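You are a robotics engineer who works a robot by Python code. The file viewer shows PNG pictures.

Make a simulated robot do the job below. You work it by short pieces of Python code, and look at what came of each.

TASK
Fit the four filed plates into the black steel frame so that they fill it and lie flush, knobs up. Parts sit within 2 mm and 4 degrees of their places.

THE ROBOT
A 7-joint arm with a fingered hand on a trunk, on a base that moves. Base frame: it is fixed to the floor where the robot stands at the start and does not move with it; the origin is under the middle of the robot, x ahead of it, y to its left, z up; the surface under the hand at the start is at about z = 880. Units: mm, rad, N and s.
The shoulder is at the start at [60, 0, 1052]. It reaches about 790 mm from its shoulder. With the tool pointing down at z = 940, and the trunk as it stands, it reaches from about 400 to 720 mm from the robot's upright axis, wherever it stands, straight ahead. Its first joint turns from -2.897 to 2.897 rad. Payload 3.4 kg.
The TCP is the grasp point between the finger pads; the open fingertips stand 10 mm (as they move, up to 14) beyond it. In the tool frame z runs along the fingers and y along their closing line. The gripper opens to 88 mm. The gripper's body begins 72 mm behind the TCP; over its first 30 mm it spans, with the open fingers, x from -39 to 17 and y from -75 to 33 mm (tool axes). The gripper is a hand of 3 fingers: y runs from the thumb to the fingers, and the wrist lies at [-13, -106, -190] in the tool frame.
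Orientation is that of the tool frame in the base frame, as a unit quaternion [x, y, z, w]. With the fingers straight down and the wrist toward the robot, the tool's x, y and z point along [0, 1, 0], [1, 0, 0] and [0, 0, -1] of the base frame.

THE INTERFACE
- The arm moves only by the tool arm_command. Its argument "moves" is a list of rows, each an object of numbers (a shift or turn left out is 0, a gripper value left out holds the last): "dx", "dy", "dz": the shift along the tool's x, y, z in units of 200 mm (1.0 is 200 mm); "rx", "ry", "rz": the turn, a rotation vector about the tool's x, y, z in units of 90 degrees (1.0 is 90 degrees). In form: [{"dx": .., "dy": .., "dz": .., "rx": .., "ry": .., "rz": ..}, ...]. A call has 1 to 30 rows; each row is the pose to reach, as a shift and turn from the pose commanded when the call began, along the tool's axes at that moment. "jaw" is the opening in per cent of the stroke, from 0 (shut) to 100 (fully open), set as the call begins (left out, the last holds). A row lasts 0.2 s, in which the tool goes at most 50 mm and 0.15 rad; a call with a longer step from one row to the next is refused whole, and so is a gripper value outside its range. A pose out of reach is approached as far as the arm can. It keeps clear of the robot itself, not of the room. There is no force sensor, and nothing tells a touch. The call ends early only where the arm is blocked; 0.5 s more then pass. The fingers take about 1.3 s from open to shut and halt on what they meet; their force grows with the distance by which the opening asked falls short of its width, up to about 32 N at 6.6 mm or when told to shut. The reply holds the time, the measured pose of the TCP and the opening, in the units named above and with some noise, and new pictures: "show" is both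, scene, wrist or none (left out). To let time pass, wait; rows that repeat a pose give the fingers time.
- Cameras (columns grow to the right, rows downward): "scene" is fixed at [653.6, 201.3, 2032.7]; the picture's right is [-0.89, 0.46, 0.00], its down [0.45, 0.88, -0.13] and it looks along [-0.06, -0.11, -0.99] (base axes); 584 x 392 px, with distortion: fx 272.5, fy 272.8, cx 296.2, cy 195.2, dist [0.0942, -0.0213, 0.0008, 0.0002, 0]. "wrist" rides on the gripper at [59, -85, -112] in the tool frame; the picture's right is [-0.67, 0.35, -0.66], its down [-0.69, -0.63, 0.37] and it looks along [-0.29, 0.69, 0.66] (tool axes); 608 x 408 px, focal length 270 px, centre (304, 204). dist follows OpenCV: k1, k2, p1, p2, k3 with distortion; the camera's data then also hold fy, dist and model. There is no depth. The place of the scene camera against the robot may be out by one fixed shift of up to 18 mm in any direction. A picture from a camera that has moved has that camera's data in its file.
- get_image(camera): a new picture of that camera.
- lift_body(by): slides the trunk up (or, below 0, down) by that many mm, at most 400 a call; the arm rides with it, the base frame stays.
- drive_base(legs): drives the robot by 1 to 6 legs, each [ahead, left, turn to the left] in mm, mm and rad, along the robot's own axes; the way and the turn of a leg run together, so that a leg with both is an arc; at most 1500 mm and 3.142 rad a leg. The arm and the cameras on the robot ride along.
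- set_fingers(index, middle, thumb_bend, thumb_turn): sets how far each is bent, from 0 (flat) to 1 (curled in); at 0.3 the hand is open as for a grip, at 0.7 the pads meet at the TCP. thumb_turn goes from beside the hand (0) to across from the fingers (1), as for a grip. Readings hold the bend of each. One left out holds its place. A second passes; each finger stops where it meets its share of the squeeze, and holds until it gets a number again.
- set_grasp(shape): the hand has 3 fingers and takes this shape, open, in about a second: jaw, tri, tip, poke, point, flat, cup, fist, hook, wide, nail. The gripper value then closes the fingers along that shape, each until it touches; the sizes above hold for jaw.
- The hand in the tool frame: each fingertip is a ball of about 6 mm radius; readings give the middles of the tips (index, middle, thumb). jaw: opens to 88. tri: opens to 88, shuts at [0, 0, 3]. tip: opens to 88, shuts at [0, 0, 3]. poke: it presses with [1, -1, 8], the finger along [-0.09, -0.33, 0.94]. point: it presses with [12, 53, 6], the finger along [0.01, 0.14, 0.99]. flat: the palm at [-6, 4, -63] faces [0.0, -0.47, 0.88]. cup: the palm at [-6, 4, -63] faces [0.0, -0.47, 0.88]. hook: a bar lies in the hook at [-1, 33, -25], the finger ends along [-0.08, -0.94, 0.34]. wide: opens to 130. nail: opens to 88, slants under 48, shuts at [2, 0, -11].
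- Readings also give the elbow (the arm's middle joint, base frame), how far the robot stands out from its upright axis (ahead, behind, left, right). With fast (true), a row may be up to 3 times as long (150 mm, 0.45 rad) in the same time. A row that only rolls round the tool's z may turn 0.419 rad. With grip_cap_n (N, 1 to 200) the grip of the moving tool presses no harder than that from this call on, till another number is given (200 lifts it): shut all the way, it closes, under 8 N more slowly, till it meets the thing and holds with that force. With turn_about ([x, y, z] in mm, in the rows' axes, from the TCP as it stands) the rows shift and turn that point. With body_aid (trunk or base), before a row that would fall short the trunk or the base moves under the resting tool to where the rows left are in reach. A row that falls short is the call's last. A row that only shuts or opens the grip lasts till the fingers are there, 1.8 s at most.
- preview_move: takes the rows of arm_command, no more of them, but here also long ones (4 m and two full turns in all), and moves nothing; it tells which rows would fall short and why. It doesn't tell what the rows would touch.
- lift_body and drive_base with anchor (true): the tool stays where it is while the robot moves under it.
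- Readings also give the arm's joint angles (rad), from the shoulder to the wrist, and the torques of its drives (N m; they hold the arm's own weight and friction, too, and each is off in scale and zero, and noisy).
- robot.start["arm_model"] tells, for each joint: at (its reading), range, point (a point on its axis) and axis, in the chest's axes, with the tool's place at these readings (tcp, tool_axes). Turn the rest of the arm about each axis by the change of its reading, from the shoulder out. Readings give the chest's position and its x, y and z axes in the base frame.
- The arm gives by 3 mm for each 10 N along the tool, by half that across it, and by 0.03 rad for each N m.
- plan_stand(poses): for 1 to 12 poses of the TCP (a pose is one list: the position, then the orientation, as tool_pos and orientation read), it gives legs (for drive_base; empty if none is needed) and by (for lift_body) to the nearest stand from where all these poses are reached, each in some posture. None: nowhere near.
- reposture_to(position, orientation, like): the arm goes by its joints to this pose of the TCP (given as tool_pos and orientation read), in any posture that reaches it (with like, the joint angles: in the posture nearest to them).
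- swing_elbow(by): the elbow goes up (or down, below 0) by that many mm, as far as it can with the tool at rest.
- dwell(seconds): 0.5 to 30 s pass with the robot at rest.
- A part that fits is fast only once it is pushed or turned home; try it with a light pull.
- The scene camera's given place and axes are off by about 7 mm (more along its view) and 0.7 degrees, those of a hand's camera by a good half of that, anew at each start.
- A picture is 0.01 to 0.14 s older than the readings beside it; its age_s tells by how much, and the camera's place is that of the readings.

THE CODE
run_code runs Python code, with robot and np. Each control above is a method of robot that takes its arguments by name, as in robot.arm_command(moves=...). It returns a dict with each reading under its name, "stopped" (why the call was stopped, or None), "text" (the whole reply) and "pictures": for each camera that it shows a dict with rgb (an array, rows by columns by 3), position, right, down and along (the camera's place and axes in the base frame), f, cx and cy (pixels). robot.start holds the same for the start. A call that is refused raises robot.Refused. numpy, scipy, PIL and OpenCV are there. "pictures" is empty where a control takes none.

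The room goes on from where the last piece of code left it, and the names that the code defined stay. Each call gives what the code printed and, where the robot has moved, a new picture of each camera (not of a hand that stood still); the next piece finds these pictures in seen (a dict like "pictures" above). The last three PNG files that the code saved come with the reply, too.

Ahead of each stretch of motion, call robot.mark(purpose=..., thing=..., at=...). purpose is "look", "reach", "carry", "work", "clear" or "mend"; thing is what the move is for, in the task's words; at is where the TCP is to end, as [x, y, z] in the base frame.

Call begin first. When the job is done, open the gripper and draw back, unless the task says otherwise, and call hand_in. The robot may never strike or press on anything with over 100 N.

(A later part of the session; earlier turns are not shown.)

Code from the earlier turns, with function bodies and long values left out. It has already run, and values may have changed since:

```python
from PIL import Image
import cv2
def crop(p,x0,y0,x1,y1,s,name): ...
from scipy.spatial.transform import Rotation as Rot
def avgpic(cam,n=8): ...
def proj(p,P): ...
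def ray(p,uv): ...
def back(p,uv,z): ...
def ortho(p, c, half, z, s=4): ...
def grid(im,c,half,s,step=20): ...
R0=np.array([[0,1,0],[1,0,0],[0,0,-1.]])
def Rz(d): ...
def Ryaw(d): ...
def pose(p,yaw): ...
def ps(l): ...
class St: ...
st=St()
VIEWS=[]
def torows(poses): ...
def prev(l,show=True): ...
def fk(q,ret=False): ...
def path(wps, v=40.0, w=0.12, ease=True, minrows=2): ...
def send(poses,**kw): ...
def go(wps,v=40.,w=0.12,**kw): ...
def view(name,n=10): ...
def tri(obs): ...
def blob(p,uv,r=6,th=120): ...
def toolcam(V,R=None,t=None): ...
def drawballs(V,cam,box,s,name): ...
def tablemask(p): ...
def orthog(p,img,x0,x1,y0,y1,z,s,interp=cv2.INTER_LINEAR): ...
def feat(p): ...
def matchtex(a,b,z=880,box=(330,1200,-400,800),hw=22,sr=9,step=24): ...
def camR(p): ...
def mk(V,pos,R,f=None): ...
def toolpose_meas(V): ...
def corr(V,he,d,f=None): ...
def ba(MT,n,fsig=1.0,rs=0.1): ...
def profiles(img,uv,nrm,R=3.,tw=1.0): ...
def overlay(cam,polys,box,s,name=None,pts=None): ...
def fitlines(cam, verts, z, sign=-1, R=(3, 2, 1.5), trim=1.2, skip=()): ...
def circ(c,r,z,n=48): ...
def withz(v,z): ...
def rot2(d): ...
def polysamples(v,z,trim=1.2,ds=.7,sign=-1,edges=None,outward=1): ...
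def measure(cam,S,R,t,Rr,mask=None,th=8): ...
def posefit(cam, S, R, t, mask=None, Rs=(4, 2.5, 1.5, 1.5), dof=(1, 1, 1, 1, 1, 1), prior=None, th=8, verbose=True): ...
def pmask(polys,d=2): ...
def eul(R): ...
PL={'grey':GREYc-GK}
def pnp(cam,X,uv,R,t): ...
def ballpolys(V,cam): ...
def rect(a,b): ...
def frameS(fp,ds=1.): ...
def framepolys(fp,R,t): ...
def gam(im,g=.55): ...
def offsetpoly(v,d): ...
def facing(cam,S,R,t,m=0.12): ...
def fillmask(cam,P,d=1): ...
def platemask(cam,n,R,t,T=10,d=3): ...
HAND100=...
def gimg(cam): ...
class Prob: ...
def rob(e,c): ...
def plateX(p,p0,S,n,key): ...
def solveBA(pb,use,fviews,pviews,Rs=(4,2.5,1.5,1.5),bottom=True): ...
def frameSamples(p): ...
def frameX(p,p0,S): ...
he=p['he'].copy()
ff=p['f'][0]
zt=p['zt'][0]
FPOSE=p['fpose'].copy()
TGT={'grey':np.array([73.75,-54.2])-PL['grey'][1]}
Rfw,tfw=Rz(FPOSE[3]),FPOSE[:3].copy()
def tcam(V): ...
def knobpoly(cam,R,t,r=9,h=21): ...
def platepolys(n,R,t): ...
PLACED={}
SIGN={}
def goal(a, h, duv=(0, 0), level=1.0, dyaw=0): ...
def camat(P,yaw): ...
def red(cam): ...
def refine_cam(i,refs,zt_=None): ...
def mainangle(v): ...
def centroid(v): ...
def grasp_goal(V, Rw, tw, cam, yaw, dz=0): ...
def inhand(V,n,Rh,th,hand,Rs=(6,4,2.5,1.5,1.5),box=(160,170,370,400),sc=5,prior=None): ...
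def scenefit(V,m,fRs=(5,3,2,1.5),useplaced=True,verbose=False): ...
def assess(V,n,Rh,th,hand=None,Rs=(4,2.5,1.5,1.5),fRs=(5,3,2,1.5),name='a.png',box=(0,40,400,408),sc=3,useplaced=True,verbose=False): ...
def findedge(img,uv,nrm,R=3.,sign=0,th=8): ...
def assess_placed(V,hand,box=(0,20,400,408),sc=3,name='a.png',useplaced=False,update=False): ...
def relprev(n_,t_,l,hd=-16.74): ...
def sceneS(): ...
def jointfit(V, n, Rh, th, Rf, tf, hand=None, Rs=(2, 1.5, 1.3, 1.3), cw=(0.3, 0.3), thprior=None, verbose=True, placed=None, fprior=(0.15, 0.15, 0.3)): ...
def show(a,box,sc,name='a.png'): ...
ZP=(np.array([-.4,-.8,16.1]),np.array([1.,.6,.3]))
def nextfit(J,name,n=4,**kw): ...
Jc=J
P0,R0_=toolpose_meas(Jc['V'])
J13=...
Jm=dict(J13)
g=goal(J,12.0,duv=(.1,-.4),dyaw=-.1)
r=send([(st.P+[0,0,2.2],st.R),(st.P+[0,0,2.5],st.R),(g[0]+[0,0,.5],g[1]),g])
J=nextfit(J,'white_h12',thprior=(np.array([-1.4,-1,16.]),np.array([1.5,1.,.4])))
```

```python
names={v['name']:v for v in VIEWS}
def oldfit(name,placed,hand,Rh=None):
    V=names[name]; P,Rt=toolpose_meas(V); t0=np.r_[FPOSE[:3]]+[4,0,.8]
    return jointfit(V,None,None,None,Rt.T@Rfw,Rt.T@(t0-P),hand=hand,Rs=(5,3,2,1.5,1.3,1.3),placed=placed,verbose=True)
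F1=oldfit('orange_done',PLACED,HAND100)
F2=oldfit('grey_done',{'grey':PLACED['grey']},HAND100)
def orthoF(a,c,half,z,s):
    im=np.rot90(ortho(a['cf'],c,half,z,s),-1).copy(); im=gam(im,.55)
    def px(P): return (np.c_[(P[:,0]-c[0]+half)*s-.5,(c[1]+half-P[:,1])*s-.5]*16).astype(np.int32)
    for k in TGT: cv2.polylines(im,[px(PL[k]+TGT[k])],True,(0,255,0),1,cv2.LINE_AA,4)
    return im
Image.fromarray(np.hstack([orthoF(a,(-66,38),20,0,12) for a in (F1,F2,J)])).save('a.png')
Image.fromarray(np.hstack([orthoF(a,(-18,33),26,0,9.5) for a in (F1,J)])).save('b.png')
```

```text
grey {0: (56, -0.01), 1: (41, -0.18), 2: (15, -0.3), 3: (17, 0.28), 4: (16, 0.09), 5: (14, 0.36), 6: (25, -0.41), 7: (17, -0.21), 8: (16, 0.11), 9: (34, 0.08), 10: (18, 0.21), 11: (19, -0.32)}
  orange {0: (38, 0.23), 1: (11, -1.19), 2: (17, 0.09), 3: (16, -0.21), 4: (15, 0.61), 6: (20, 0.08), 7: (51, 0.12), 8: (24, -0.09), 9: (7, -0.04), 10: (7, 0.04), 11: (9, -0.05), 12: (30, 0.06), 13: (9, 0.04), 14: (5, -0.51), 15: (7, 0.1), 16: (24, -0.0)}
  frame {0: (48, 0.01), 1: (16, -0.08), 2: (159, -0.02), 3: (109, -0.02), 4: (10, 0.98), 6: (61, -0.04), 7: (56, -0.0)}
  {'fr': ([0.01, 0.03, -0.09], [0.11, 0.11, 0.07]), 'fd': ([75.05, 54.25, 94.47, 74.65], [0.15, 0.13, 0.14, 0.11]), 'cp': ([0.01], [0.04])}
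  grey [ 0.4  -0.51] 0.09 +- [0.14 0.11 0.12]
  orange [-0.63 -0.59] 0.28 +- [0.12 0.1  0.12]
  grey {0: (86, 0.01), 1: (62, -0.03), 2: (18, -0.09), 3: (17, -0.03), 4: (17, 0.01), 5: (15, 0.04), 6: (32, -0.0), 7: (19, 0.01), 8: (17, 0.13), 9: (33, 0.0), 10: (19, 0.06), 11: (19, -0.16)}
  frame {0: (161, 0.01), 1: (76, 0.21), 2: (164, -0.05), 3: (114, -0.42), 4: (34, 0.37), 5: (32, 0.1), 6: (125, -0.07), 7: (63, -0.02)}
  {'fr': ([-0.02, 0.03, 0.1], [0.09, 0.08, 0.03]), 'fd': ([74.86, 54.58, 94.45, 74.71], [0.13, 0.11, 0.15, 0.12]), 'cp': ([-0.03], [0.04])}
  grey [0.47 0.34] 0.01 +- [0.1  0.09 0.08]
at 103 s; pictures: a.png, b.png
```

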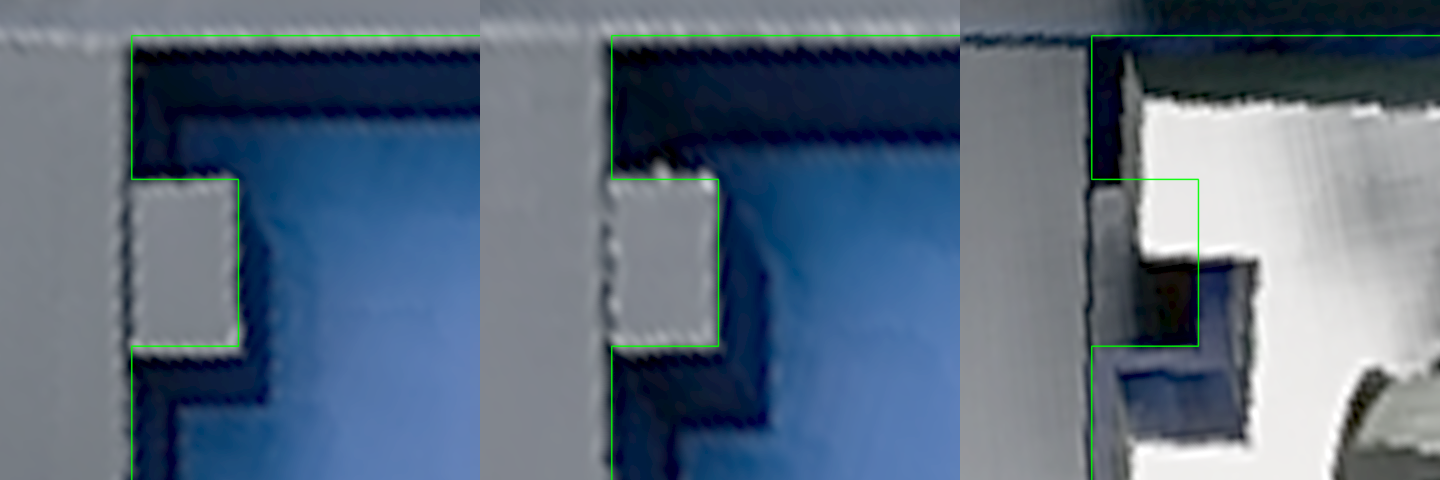

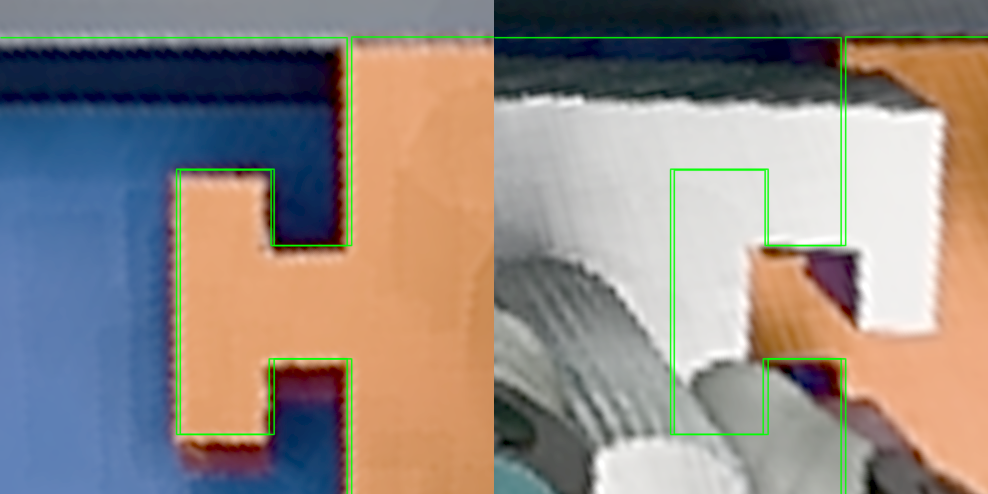

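```python
robot.mark(purpose='carry',thing='white plate',at=[634,234,917])
ZP2=(np.array([-1.2,-1,16.]),np.array([1.5,1.,.3]))
g=goal(J,11.0,duv=(0,-.4),dyaw=-.3); print(g[0]-st.P,eul(g[1]@st.R.T))
r=send([((g[0]+st.P)/2,g[1]),g])
J=nextfit(J,'white_h11b',thprior=ZP2,verbose=False); show(J,(170,130,360,380),5); print(r['fingertips'])
```

```text
[ 0.18925779  1.39074786 -1.52300069] [1.4  0.37 0.01]
t 104.1 stopped None cmd [633.5 234.7 927.2] meas-cmd [ 0.5 -0.4  1. ] rot [-0.34 -0.17  0.08] w 8.9
  q [-0.705, 0.979, -1.311, 1.719, 0.309, 1.045, 1.419] tq [-0.72, -7.16, -8.57, -3.66, -0.37, -0.09, 0.12] chest [263.2, 550.8, 1051.1]
  grey [ 0.7  -0.22] 0.04 +- [0.18 0.25 0.23]
  orange [-0.35 -0.48] 0.33 +- [0.19 0.18 0.16]
in hand [-1.07 -1.08 15.89] [22.42  1.13 -0.68]
in frame [-45.47  30.93  10.94] err [-0.37  0.03] yaw,tilt v,tilt u [-0.12 -0.34  0.31]
bottom z range 0.66 1.3 bottom err [-0.31  0.09]
[[4.6, 11.6, 3.0], [-8.7, 11.1, 2.9], [-0.3, -12.0, 2.5]]
at 104 s; pictures: scene, wrist, a.png
```

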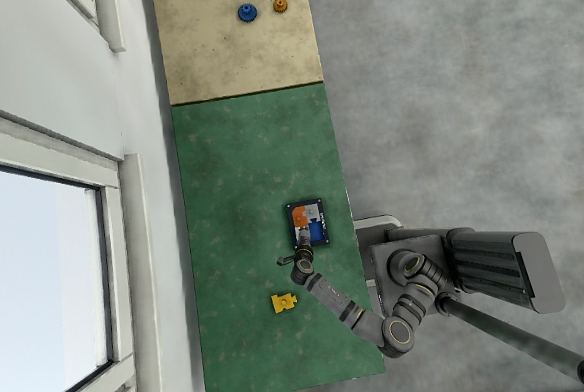

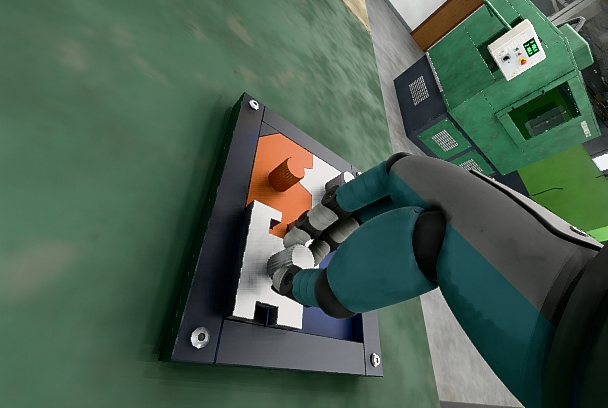

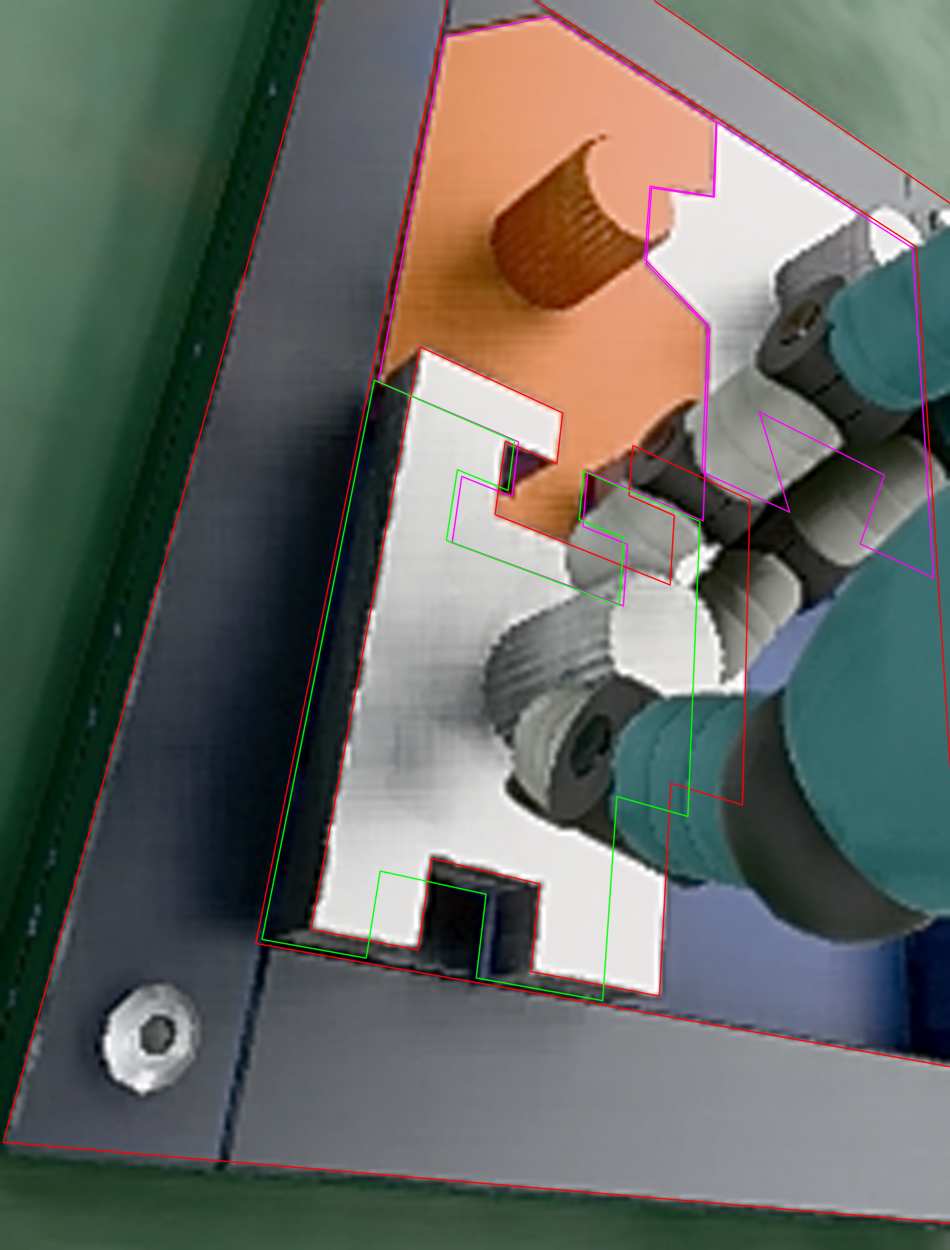

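```python
r=send([goal(J,h,duv=(-.1,-.4),dyaw=-.25,level=.5) for h in (10.5,9.6,8.7)])
J=nextfit(J,'white_h9',thprior=(ZP2[0],np.array([1.5,1.,.4])),verbose=False); show(J,(170,130,360,380),5); print(r['fingertips'])
```

```text
t 105.0 stopped None cmd [633.  234.6 925. ] meas-cmd [ 2.5 -0.4  3. ] rot [-0.   -0.1   0.21] w 8.9
  q [-0.691, 0.979, -1.302, 1.707, 0.311, 1.054, 1.412] tq [-0.03, -6.48, -7.8, -4.11, -0.28, -0.26, 0.11] chest [263.2, 550.8, 1051.1]
  grey [ 0.67 -0.45] -0.03 +- [0.18 0.25 0.23]
  orange [-0.34 -0.63] 0.2 +- [0.19 0.19 0.17]
in hand [-1.12 -1.15 15.79] [22.58  1.05 -0.76]
in frame [-45.15  31.17   9.53] err [-0.05  0.27] yaw,tilt v,tilt u [-0.07  0.11 -0.23]
bottom z range -0.64 -0.33 bottom err [-0.07  0.23]
[[4.6, 11.6, 3.0], [-8.7, 11.1, 2.9], [-0.3, -12.0, 2.5]]
at 105 s; pictures: scene, wrist, a.png
```

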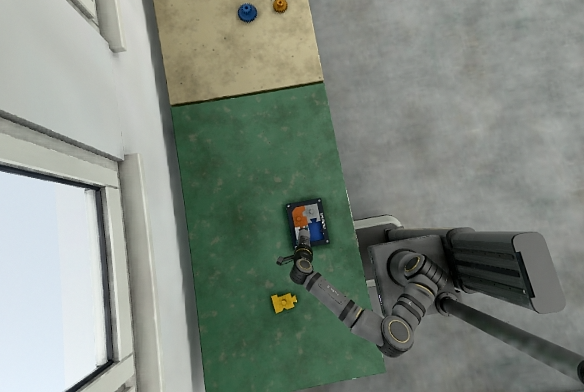

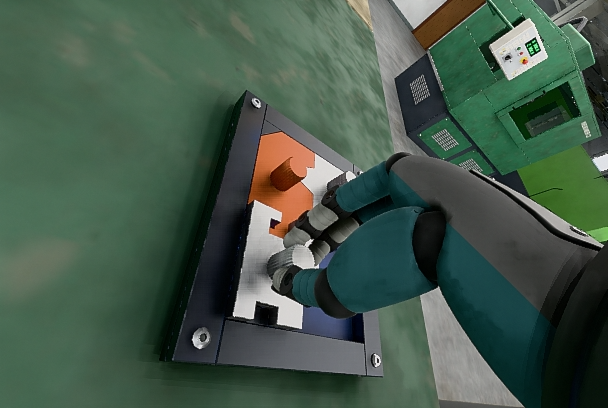

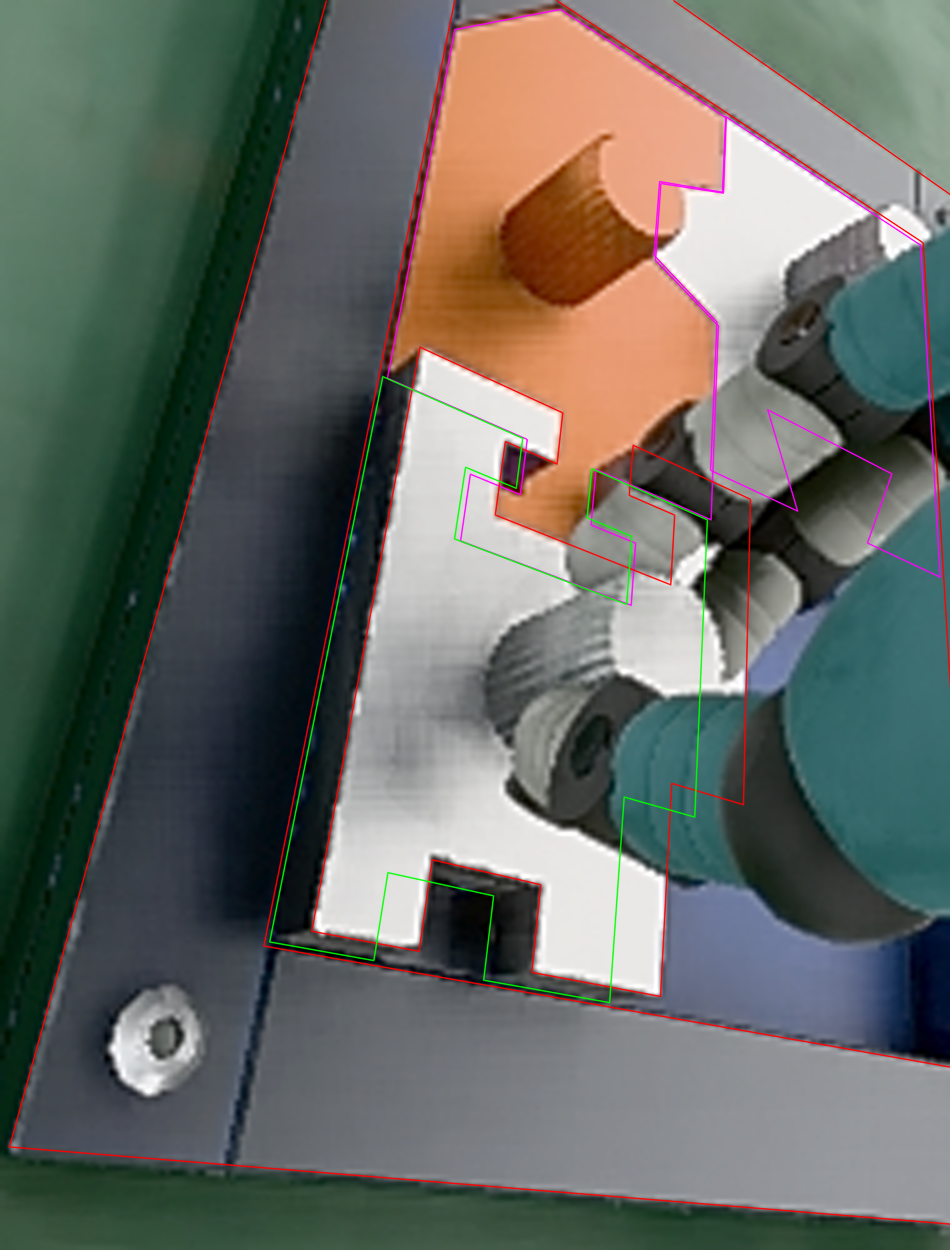

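```python
r=send([goal(J,h,duv=(-.1,v),dyaw=-.2,level=0) for h,v in ((9.3,-.5),(8.6,-.7),(7.8,-.7),(7,-.7))])
J=nextfit(J,'white_h7',thprior=(ZP2[0],np.array([1.5,1.,.5])),verbose=False); show(J,(170,130,360,380),5); print(r['fingertips'])
```

```text
t 106.0 stopped None cmd [632.1 234.9 922.4] meas-cmd [ 1.9 -0.   2.9] rot [ 0.   -0.1   0.02] w 9.6
  q [-0.695, 0.984, -1.3, 1.714, 0.314, 1.049, 1.421] tq [-1.25, -6.48, -7.13, -3.65, -0.17, 0.07, 0.08] chest [263.2, 550.6, 1051.1]
  grey [ 0.66 -0.47] -0.03 +- [0.18 0.25 0.23]
  orange [-0.31 -0.54] 0.22 +- [0.19 0.18 0.15]
in hand [-0.71 -0.86 15.68] [23.04  0.71 -0.14]
in frame [-45.26  30.37   6.64] err [-0.16 -0.53] yaw,tilt v,tilt u [ 0.14 -0.3   0.48]
bottom z range -3.68 -2.96 bottom err [-0.11 -0.45]
[[4.6, 11.6, 3.0], [-8.7, 11.1, 2.9], [0.3, -11.9, 1.4]]
at 106 s; pictures: scene, wrist, a.png
```

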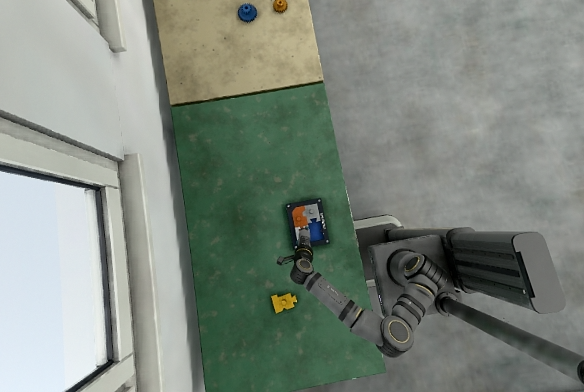

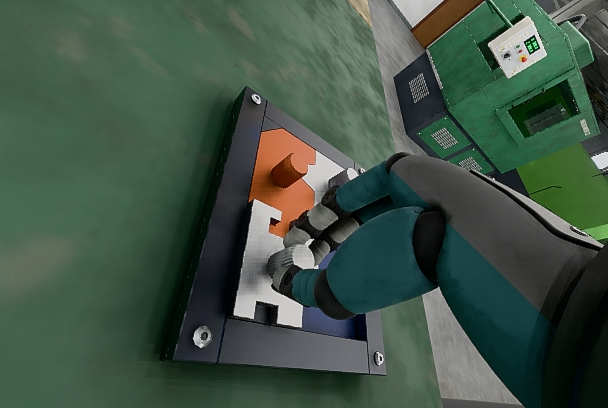

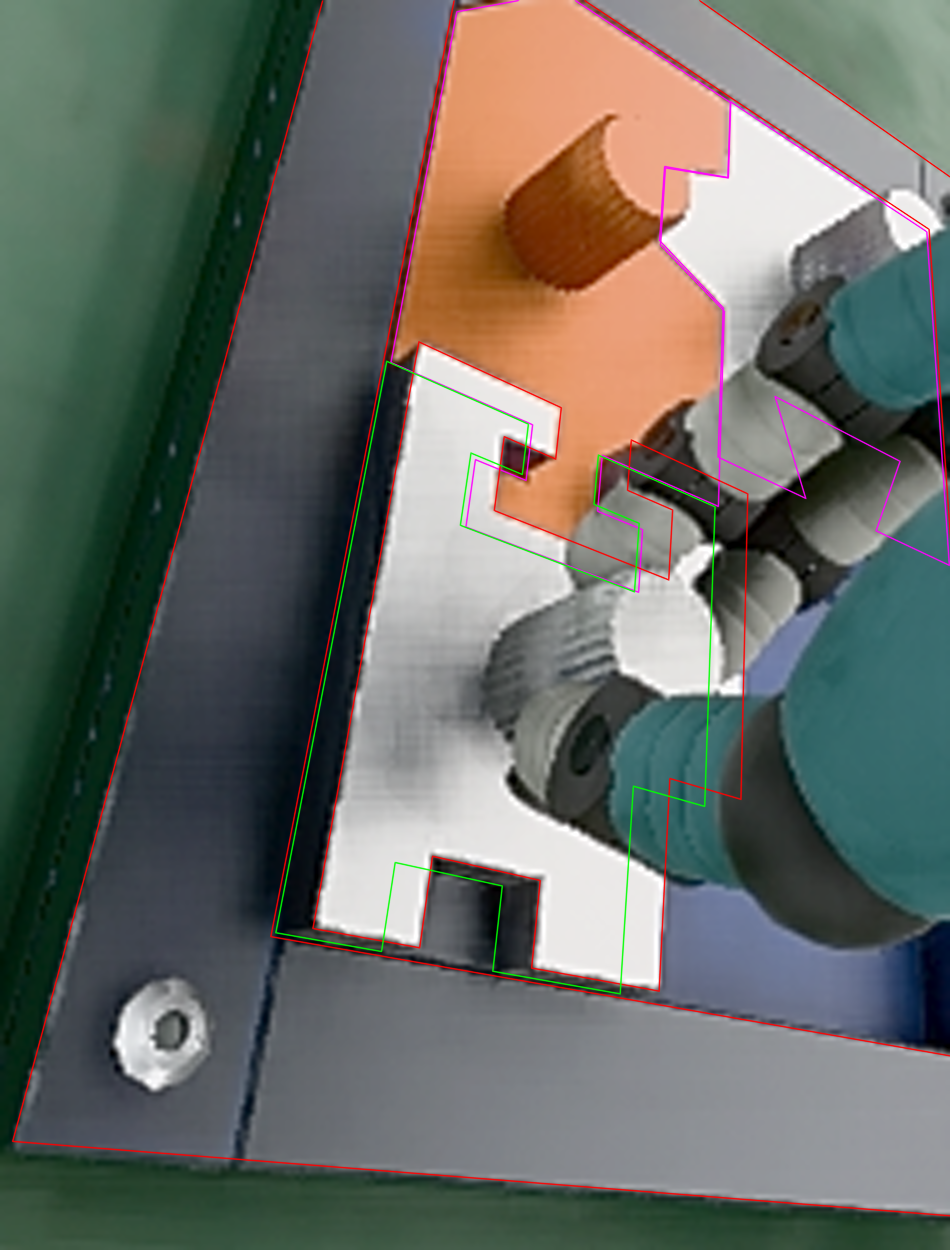

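```python
r=send([goal(J,h,duv=(-.16,-.4),dyaw=.1,level=.5) for h in (5.3,3.7,2.1,.6,-.8)])
J=nextfit(J,'white_h0',thprior=(np.array([-1,-1,15.6]),np.array([1.5,1.,.6])),verbose=False); show(J,(170,130,360,380),5); print(r['fingertips'])
```

```text
t 107.2 stopped None cmd [632.2 234.8 915. ] meas-cmd [2.4 0.7 3.5] rot [-0.32 -0.25  0.06] w 9.6
  q [-0.691, 0.995, -1.288, 1.717, 0.321, 1.037, 1.426] tq [-1.0, -6.66, -6.56, -3.79, -0.08, 0.09, 0.02] chest [263.1, 550.6, 1051.1]
  grey [ 0.64 -0.43] -0.01 +- [0.19 0.25 0.24]
  orange [-0.3  -0.57] 0.22 +- [0.2  0.18 0.16]
in hand [-0.94 -0.91 15.35] [23.02  1.   -0.87]
in frame [-45.31  30.51   0.53] err [-0.21 -0.39] yaw,tilt v,tilt u [ 0.07 -0.06 -0.27]
bottom z range -9.62 -9.28 bottom err [-0.2  -0.43]
[[4.6, 11.6, 3.0], [-8.7, 11.1, 2.9], [0.3, -11.9, 1.4]]
at 107 s; pictures: scene, wrist, a.png
```

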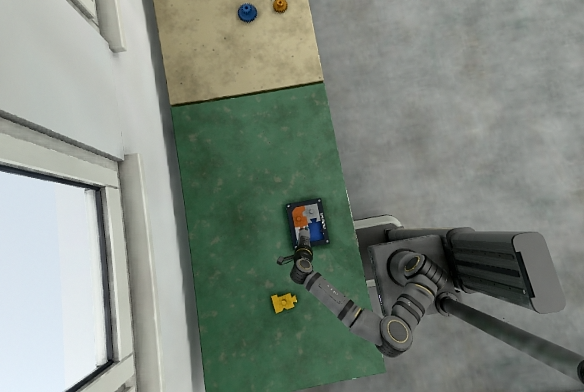

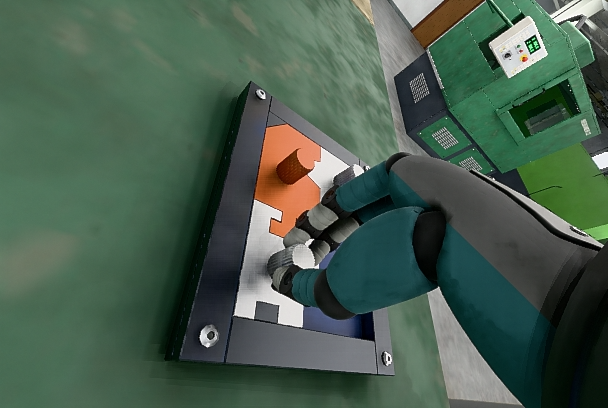

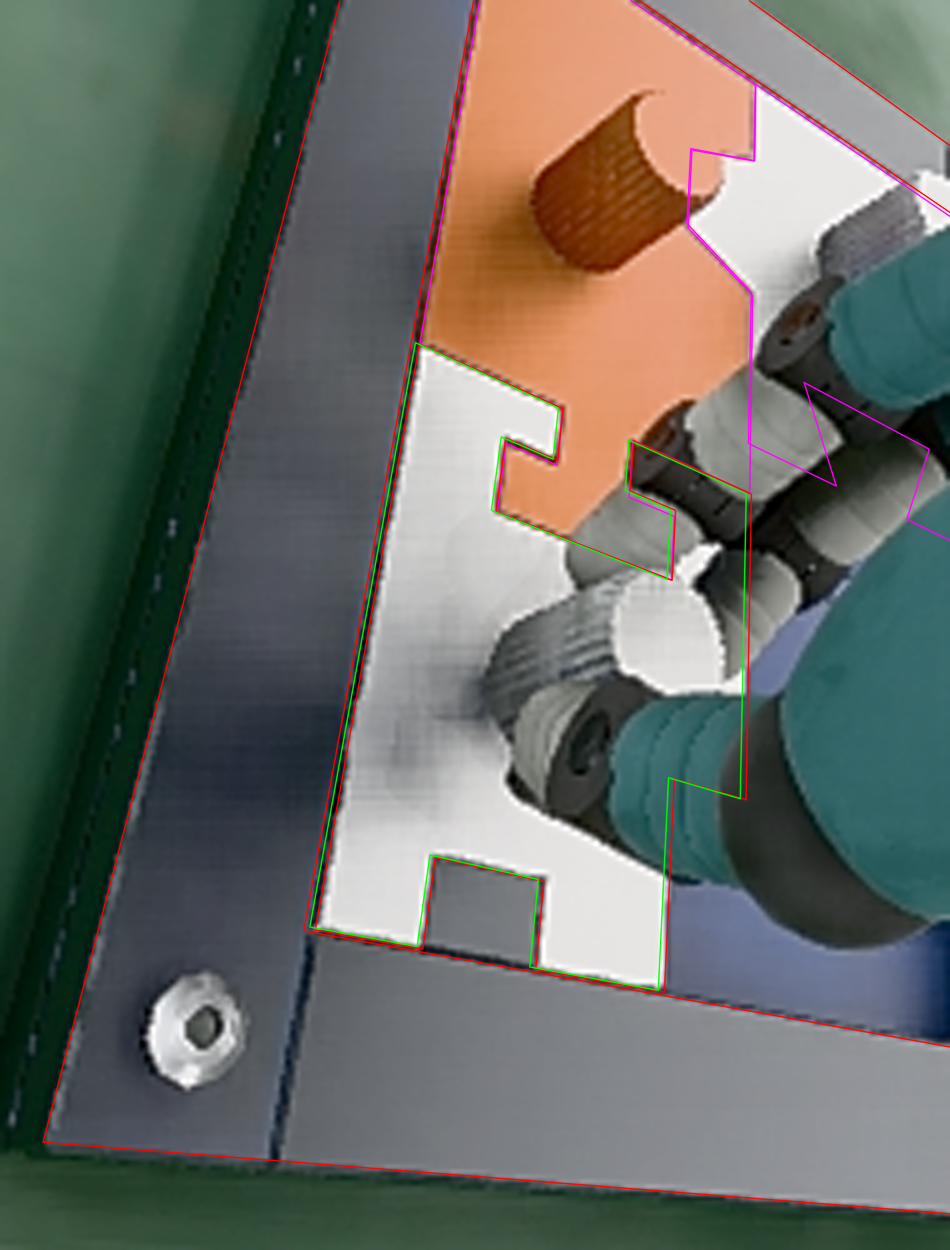

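```python
PLACED['white']=(Rz(.05),np.r_[TGT['white']+[-.1,-.5],0]); SIGN['white']=0
robot.mark(purpose='clear',thing='white plate',at=[640,243,985])
r=send([(st.P,st.R)],jaw=34)
P0=st.P.copy(); y0=eul(st.R@R0.T)[0]
r=send([(P0+[0,0,7],st.R),(P0+[0,0,22],st.R),(P0+[1,1,42],Ryaw(y0+2)),(P0+[4,4,60],Ryaw(y0+7)),(P0+[7,7,68],Ryaw(y0+11)),(P0+[8,8,70],Ryaw(y0+12))],jaw=100)
Jl=dict(J); Jl['n']=None
K=nextfit(Jl,'white_done',hand=HAND100); show(K,(100,100,400,408),3)
Image.fromarray(orthoF(K,(0,0),100,0,5.5)).save('b.png')
```

```text
t 108.6 stopped None cmd [632.2 234.8 915. ] meas-cmd [1.3 0.1 1.6] rot [-0.22 -0.29  0.02] w 30.0
  q [-0.689, 0.995, -1.285, 1.719, 0.323, 1.035, 1.428] tq [-0.36, -6.83, -7.69, -3.8, -0.28, -0.07, 0.07] chest [263.2, 550.9, 1051.1]
t 110.2 stopped None cmd [640.2 242.8 985. ] meas-cmd [1.7 0.1 0.1] rot [-0.14 -0.08 -0.11] w 82.5
  q [-0.798, 0.82, -1.395, 1.728, 0.206, 1.042, 1.243] tq [-0.86, -6.17, -7.17, -4.53, -0.3, -0.23, 0.02] chest [263.1, 550.9, 1051.1]
  grey {0: (48, 0.2), 1: (8, -0.11), 2: (19, 0.11), 3: (17, 0.1), 5: (14, 0.33), 6: (27, 0.37), 7: (20, -0.07), 8: (16, -0.07), 9: (26, -0.08), 10: (19, -0.22), 11: (15, -0.06)}
  orange {0: (33, -0.18), 1: (15, -0.98), 3: (17, -0.12), 4: (20, -0.13), 5: (45, -0.1), 6: (25, -0.12), 7: (77, -0.03), 8: (25, -0.03), 9: (8, -0.73), 10: (2, -0.2), 11: (9, -0.74), 12: (16, 0.02), 13: (8, -0.64), 14: (1, -0.38), 15: (7, -0.54), 16: (25, -0.19)}
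  white {0: (25, 0.01), 1: (11, -0.15), 2: (52, 0.02), 3: (25, 0.07), 4: (7, 0.3), 5: (7, 0.01), 6: (10, 0.3), 7: (15, 0.02), 8: (10, 0.3), 9: (8, 0.06), 10: (5, 0.38), 11: (24, -0.01), 12: (80, 0.03), 13: (12, 0.0), 14: (7, 0.34), 15: (11, 0.09), 16: (8, 0.17), 17: (19, 0.12)}
  frame {0: (22, 0.03), 1: (74, 0.02), 2: (155, 0.01), 3: (88, 0.06)}
  {'fr': ([-0.14, 0.11, -0.06], [0.09, 0.1, 0.06]), 'fd': ([75.6, 55.6, 94.44, 74.41], [0.5, 0.5, 0.16, 0.16]), 'cp': ([0.15], [0.05])}
  grey [ 0.59 -0.09] -0.1 +- [0.15 0.17 0.18]
  orange [-0.3  -0.34] 0.12 +- [0.12 0.14 0.14]
  white [ 0.4  -0.41] -0.02 +- [0.12 0.12 0.11]
at 110 s; pictures: scene, wrist, a.png, b.png
```

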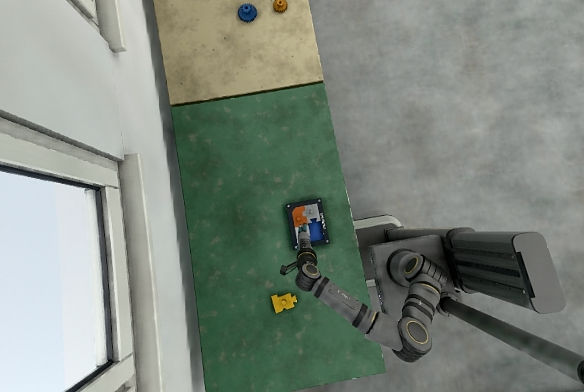

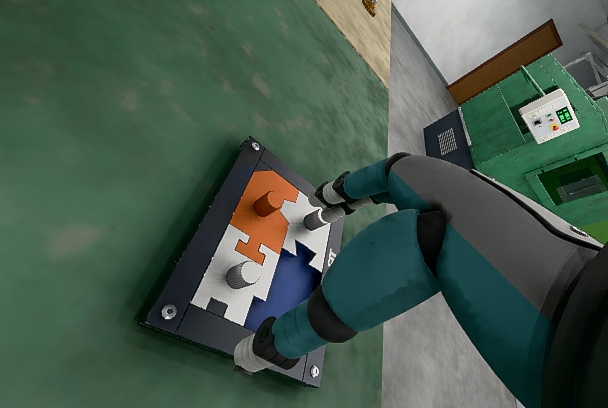

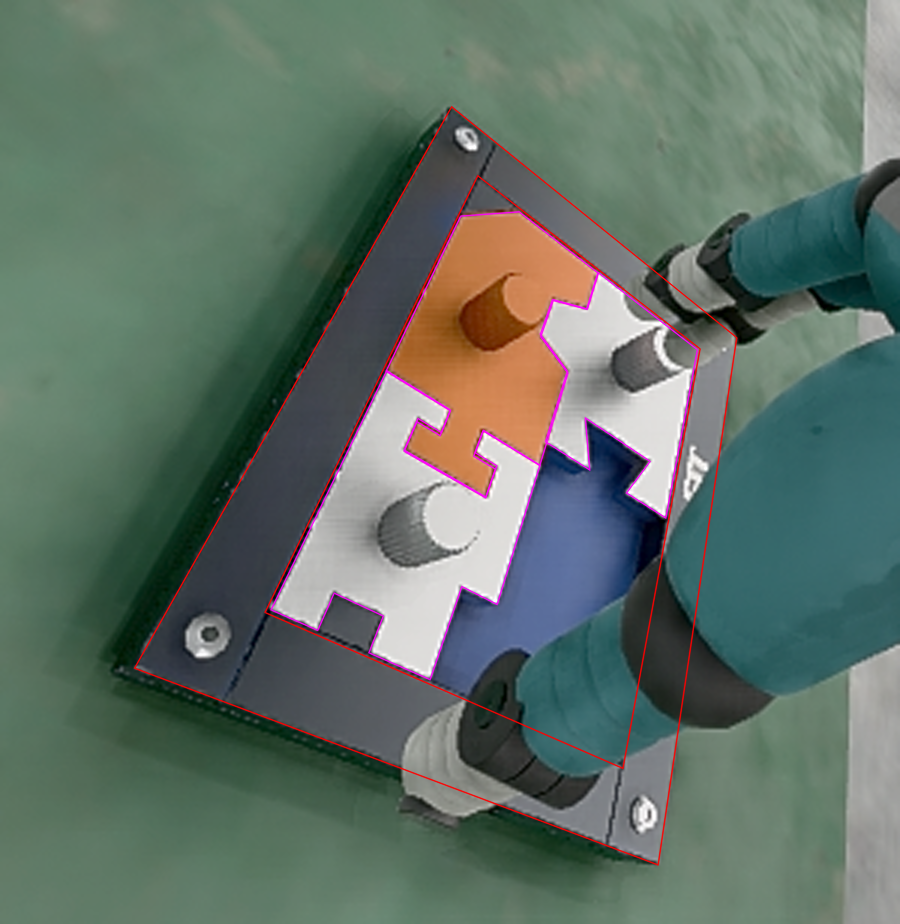

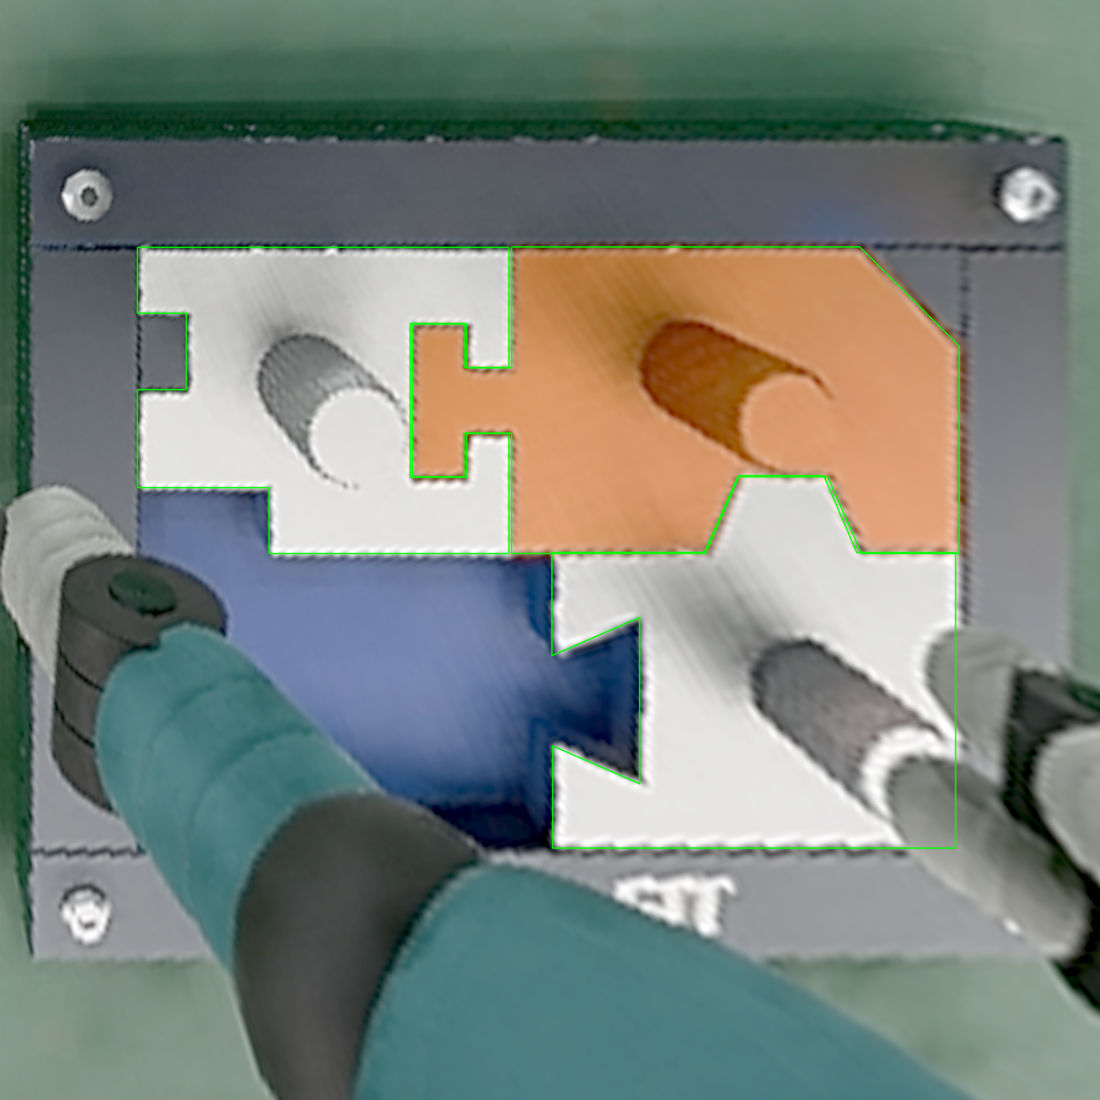

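```python
robot.mark(purpose='reach',thing='yellow plate',at=[811,430,906])
r=go([((803,421,980),Ryaw(-70))],v=35,w=.12)
V=view('yellow_above',6); crop(V,130,195,310,385,6,'a.png')
cam=corr(V,he,np.zeros(6),ff)
c=(812,428); Image.fromarray(grid(ortho(cam,c,60,zt+10,7),c,60,7,10)).save('b.png')
```

```text
t 112.7 stopped None cmd [803. 421. 980.] meas-cmd [ 0.8 -1.3  0.6] rot [-0.25  0.07  0.04] w 82.5
  q [-1.073, 0.766, -1.182, 1.585, 0.18, 0.855, 0.984] tq [0.03, -6.57, -5.86, -5.85, -0.16, -0.32, 0.04] chest [263.2, 551.2, 1051.2]
at 113 s; pictures: scene, wrist, a.png, b.png
```

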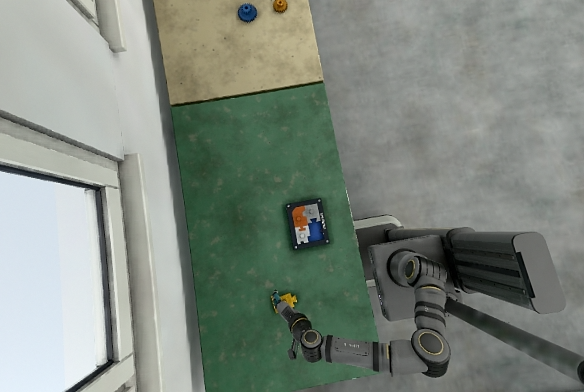

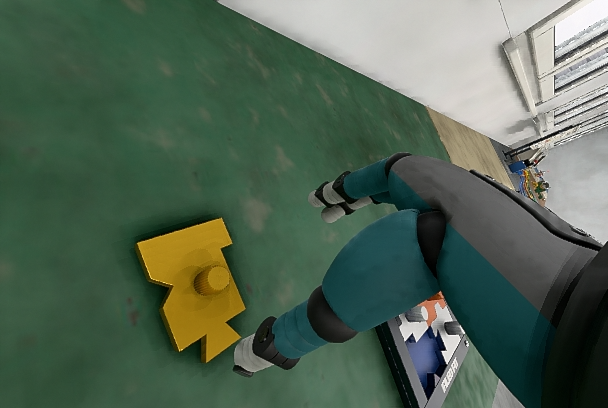

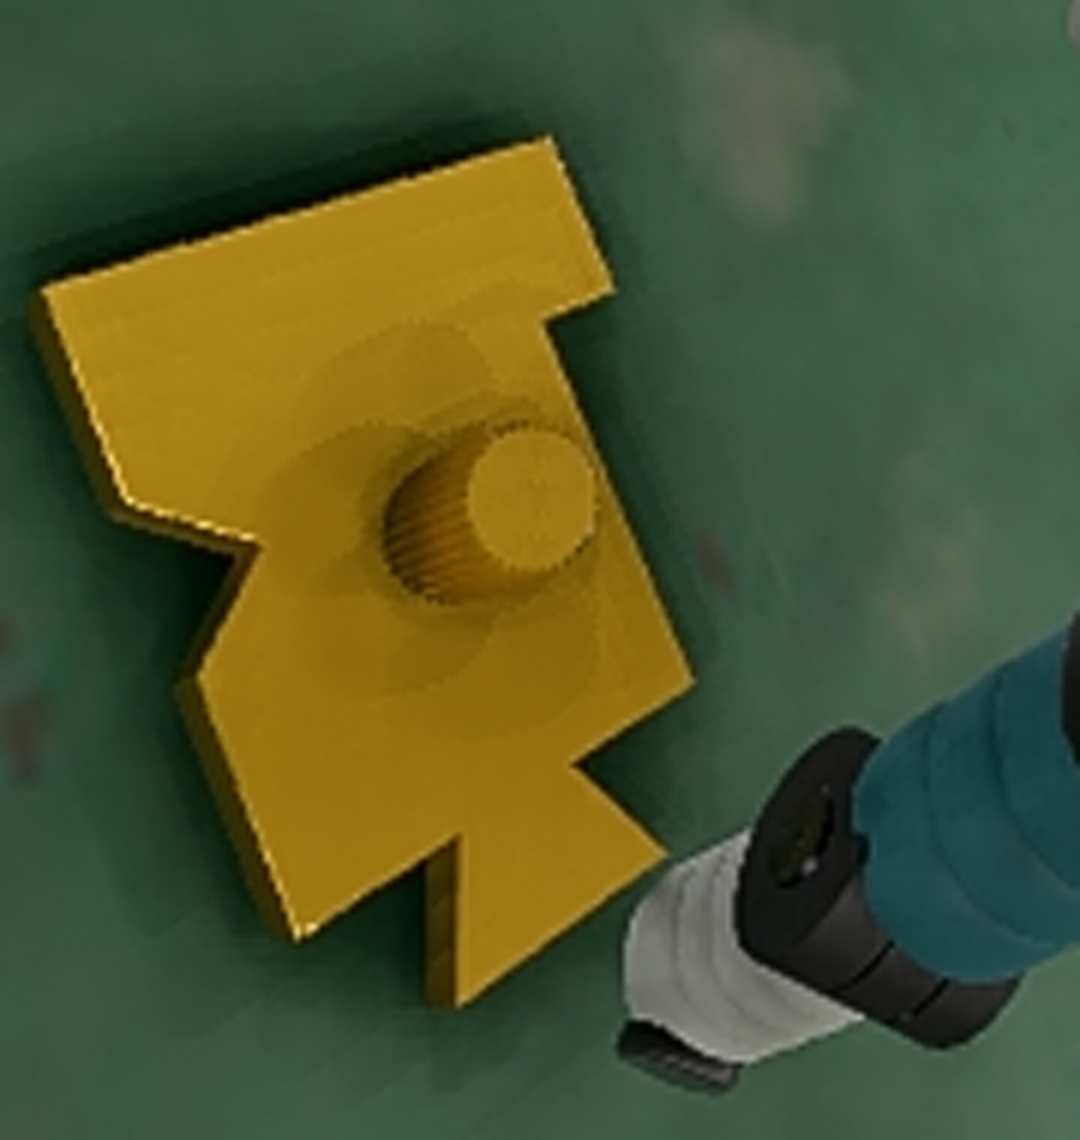

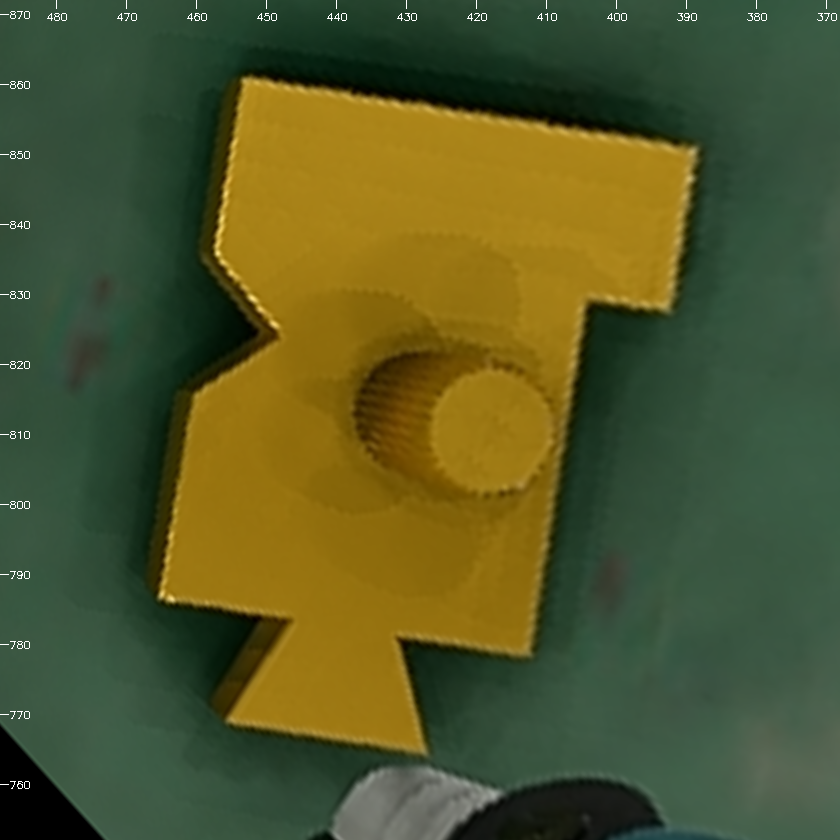

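```python
px=np.array([(41,290),(123,502),(257,544),(197,679),(298,941),(460,833),(457,1008),(668,855),(573,765),(695,683),(543,321),(616,292),(551,136)])/6+[130,195]-.5
vy=back(cam,px,zt+10)[:,:2]; print(centroid(vy)[1])
vy,info=fitlines(gimg(red(cam)),vy,zt+10,R=(2,1.5,1.5)); print(info)
ang=mainangle(vy); kY=back(cam,np.array([532,500])/6+[130,195]-.5,zt+31.3)
print(ang,kY); yv=((vy-kY[:2])@rot2(ang)); print(yv.round(2), centroid(yv))
overlay(cam,[(withz(vy,zt+10),(255,0,0)),(circ(kY,8,zt+31.3),(255,0,0)),(circ(kY,8.7,zt+10),(255,0,0))],(125,210,265,375),7,'a.png');
for k,(R,t) in K['now'].items(): print(k,(PL[k]@R[:2,:2].T+t[:2]).round(2).tolist())
```

```text
4583.172714199958
[(38, 0.02), (20, 0.03), (20, 0.04), (46, 0.03), (29, 0.05), (26, 0.04), (45, 0.02), (25, 0.02), (28, 0.03), (83, 0.04), (15, 0.02), (35, 0.05), (97, 0.06)]
170.94102914518487 [812.63207499 428.70490131 913.24900085]
[[-44.06 -31.92]
 [-18.26 -32.13]
 [ -8.03 -20.78]
 [  1.89 -31.83]
 [ 31.78 -32.12]
 [ 31.56 -12.91]
 [ 47.62 -20.08]
 [ 47.56   9.43]
 [ 31.65   2.71]
 [ 31.61  21.66]
 [-20.08  21.78]
 [-20.35  33.77]
 [-44.2   33.87]] (array([-4.18396202, -2.50572869]), np.float64(4607.036729028535))
grey [[1.03, -54.22], [74.29, -54.34], [74.38, -0.61], [56.41, -0.58], [50.44, 13.4], [34.9, 13.43], [28.69, -0.52], [0.99, -0.47], [0.96, -19.23], [16.92, -12.3], [16.87, -42.57], [1.06, -35.65]]
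orange [[-7.21, -1.03], [28.1, -0.96], [34.08, 12.98], [50.24, 13.01], [56.4, -0.91], [74.17, -0.87], [74.09, 36.83], [56.01, 54.82], [-7.33, 54.7], [-7.28, 32.75], [-15.76, 32.73], [-15.78, 40.68], [-25.34, 40.66], [-25.28, 12.84], [-15.92, 12.86], [-15.94, 20.8], [-7.26, 20.82]]
white [[-74.62, 10.94], [-50.68, 10.93], [-50.69, -1.06], [-7.07, -1.07], [-7.06, 20.8], [-14.74, 20.8], [-14.74, 12.84], [-25.01, 12.84], [-25.0, 40.77], [-14.73, 40.77], [-14.74, 32.73], [-7.06, 32.73], [-7.05, 54.61], [-74.61, 54.63], [-74.61, 42.65], [-65.72, 42.64], [-65.73, 28.74], [-74.62, 28.75]]
at 113 s; pictures: a.png
```

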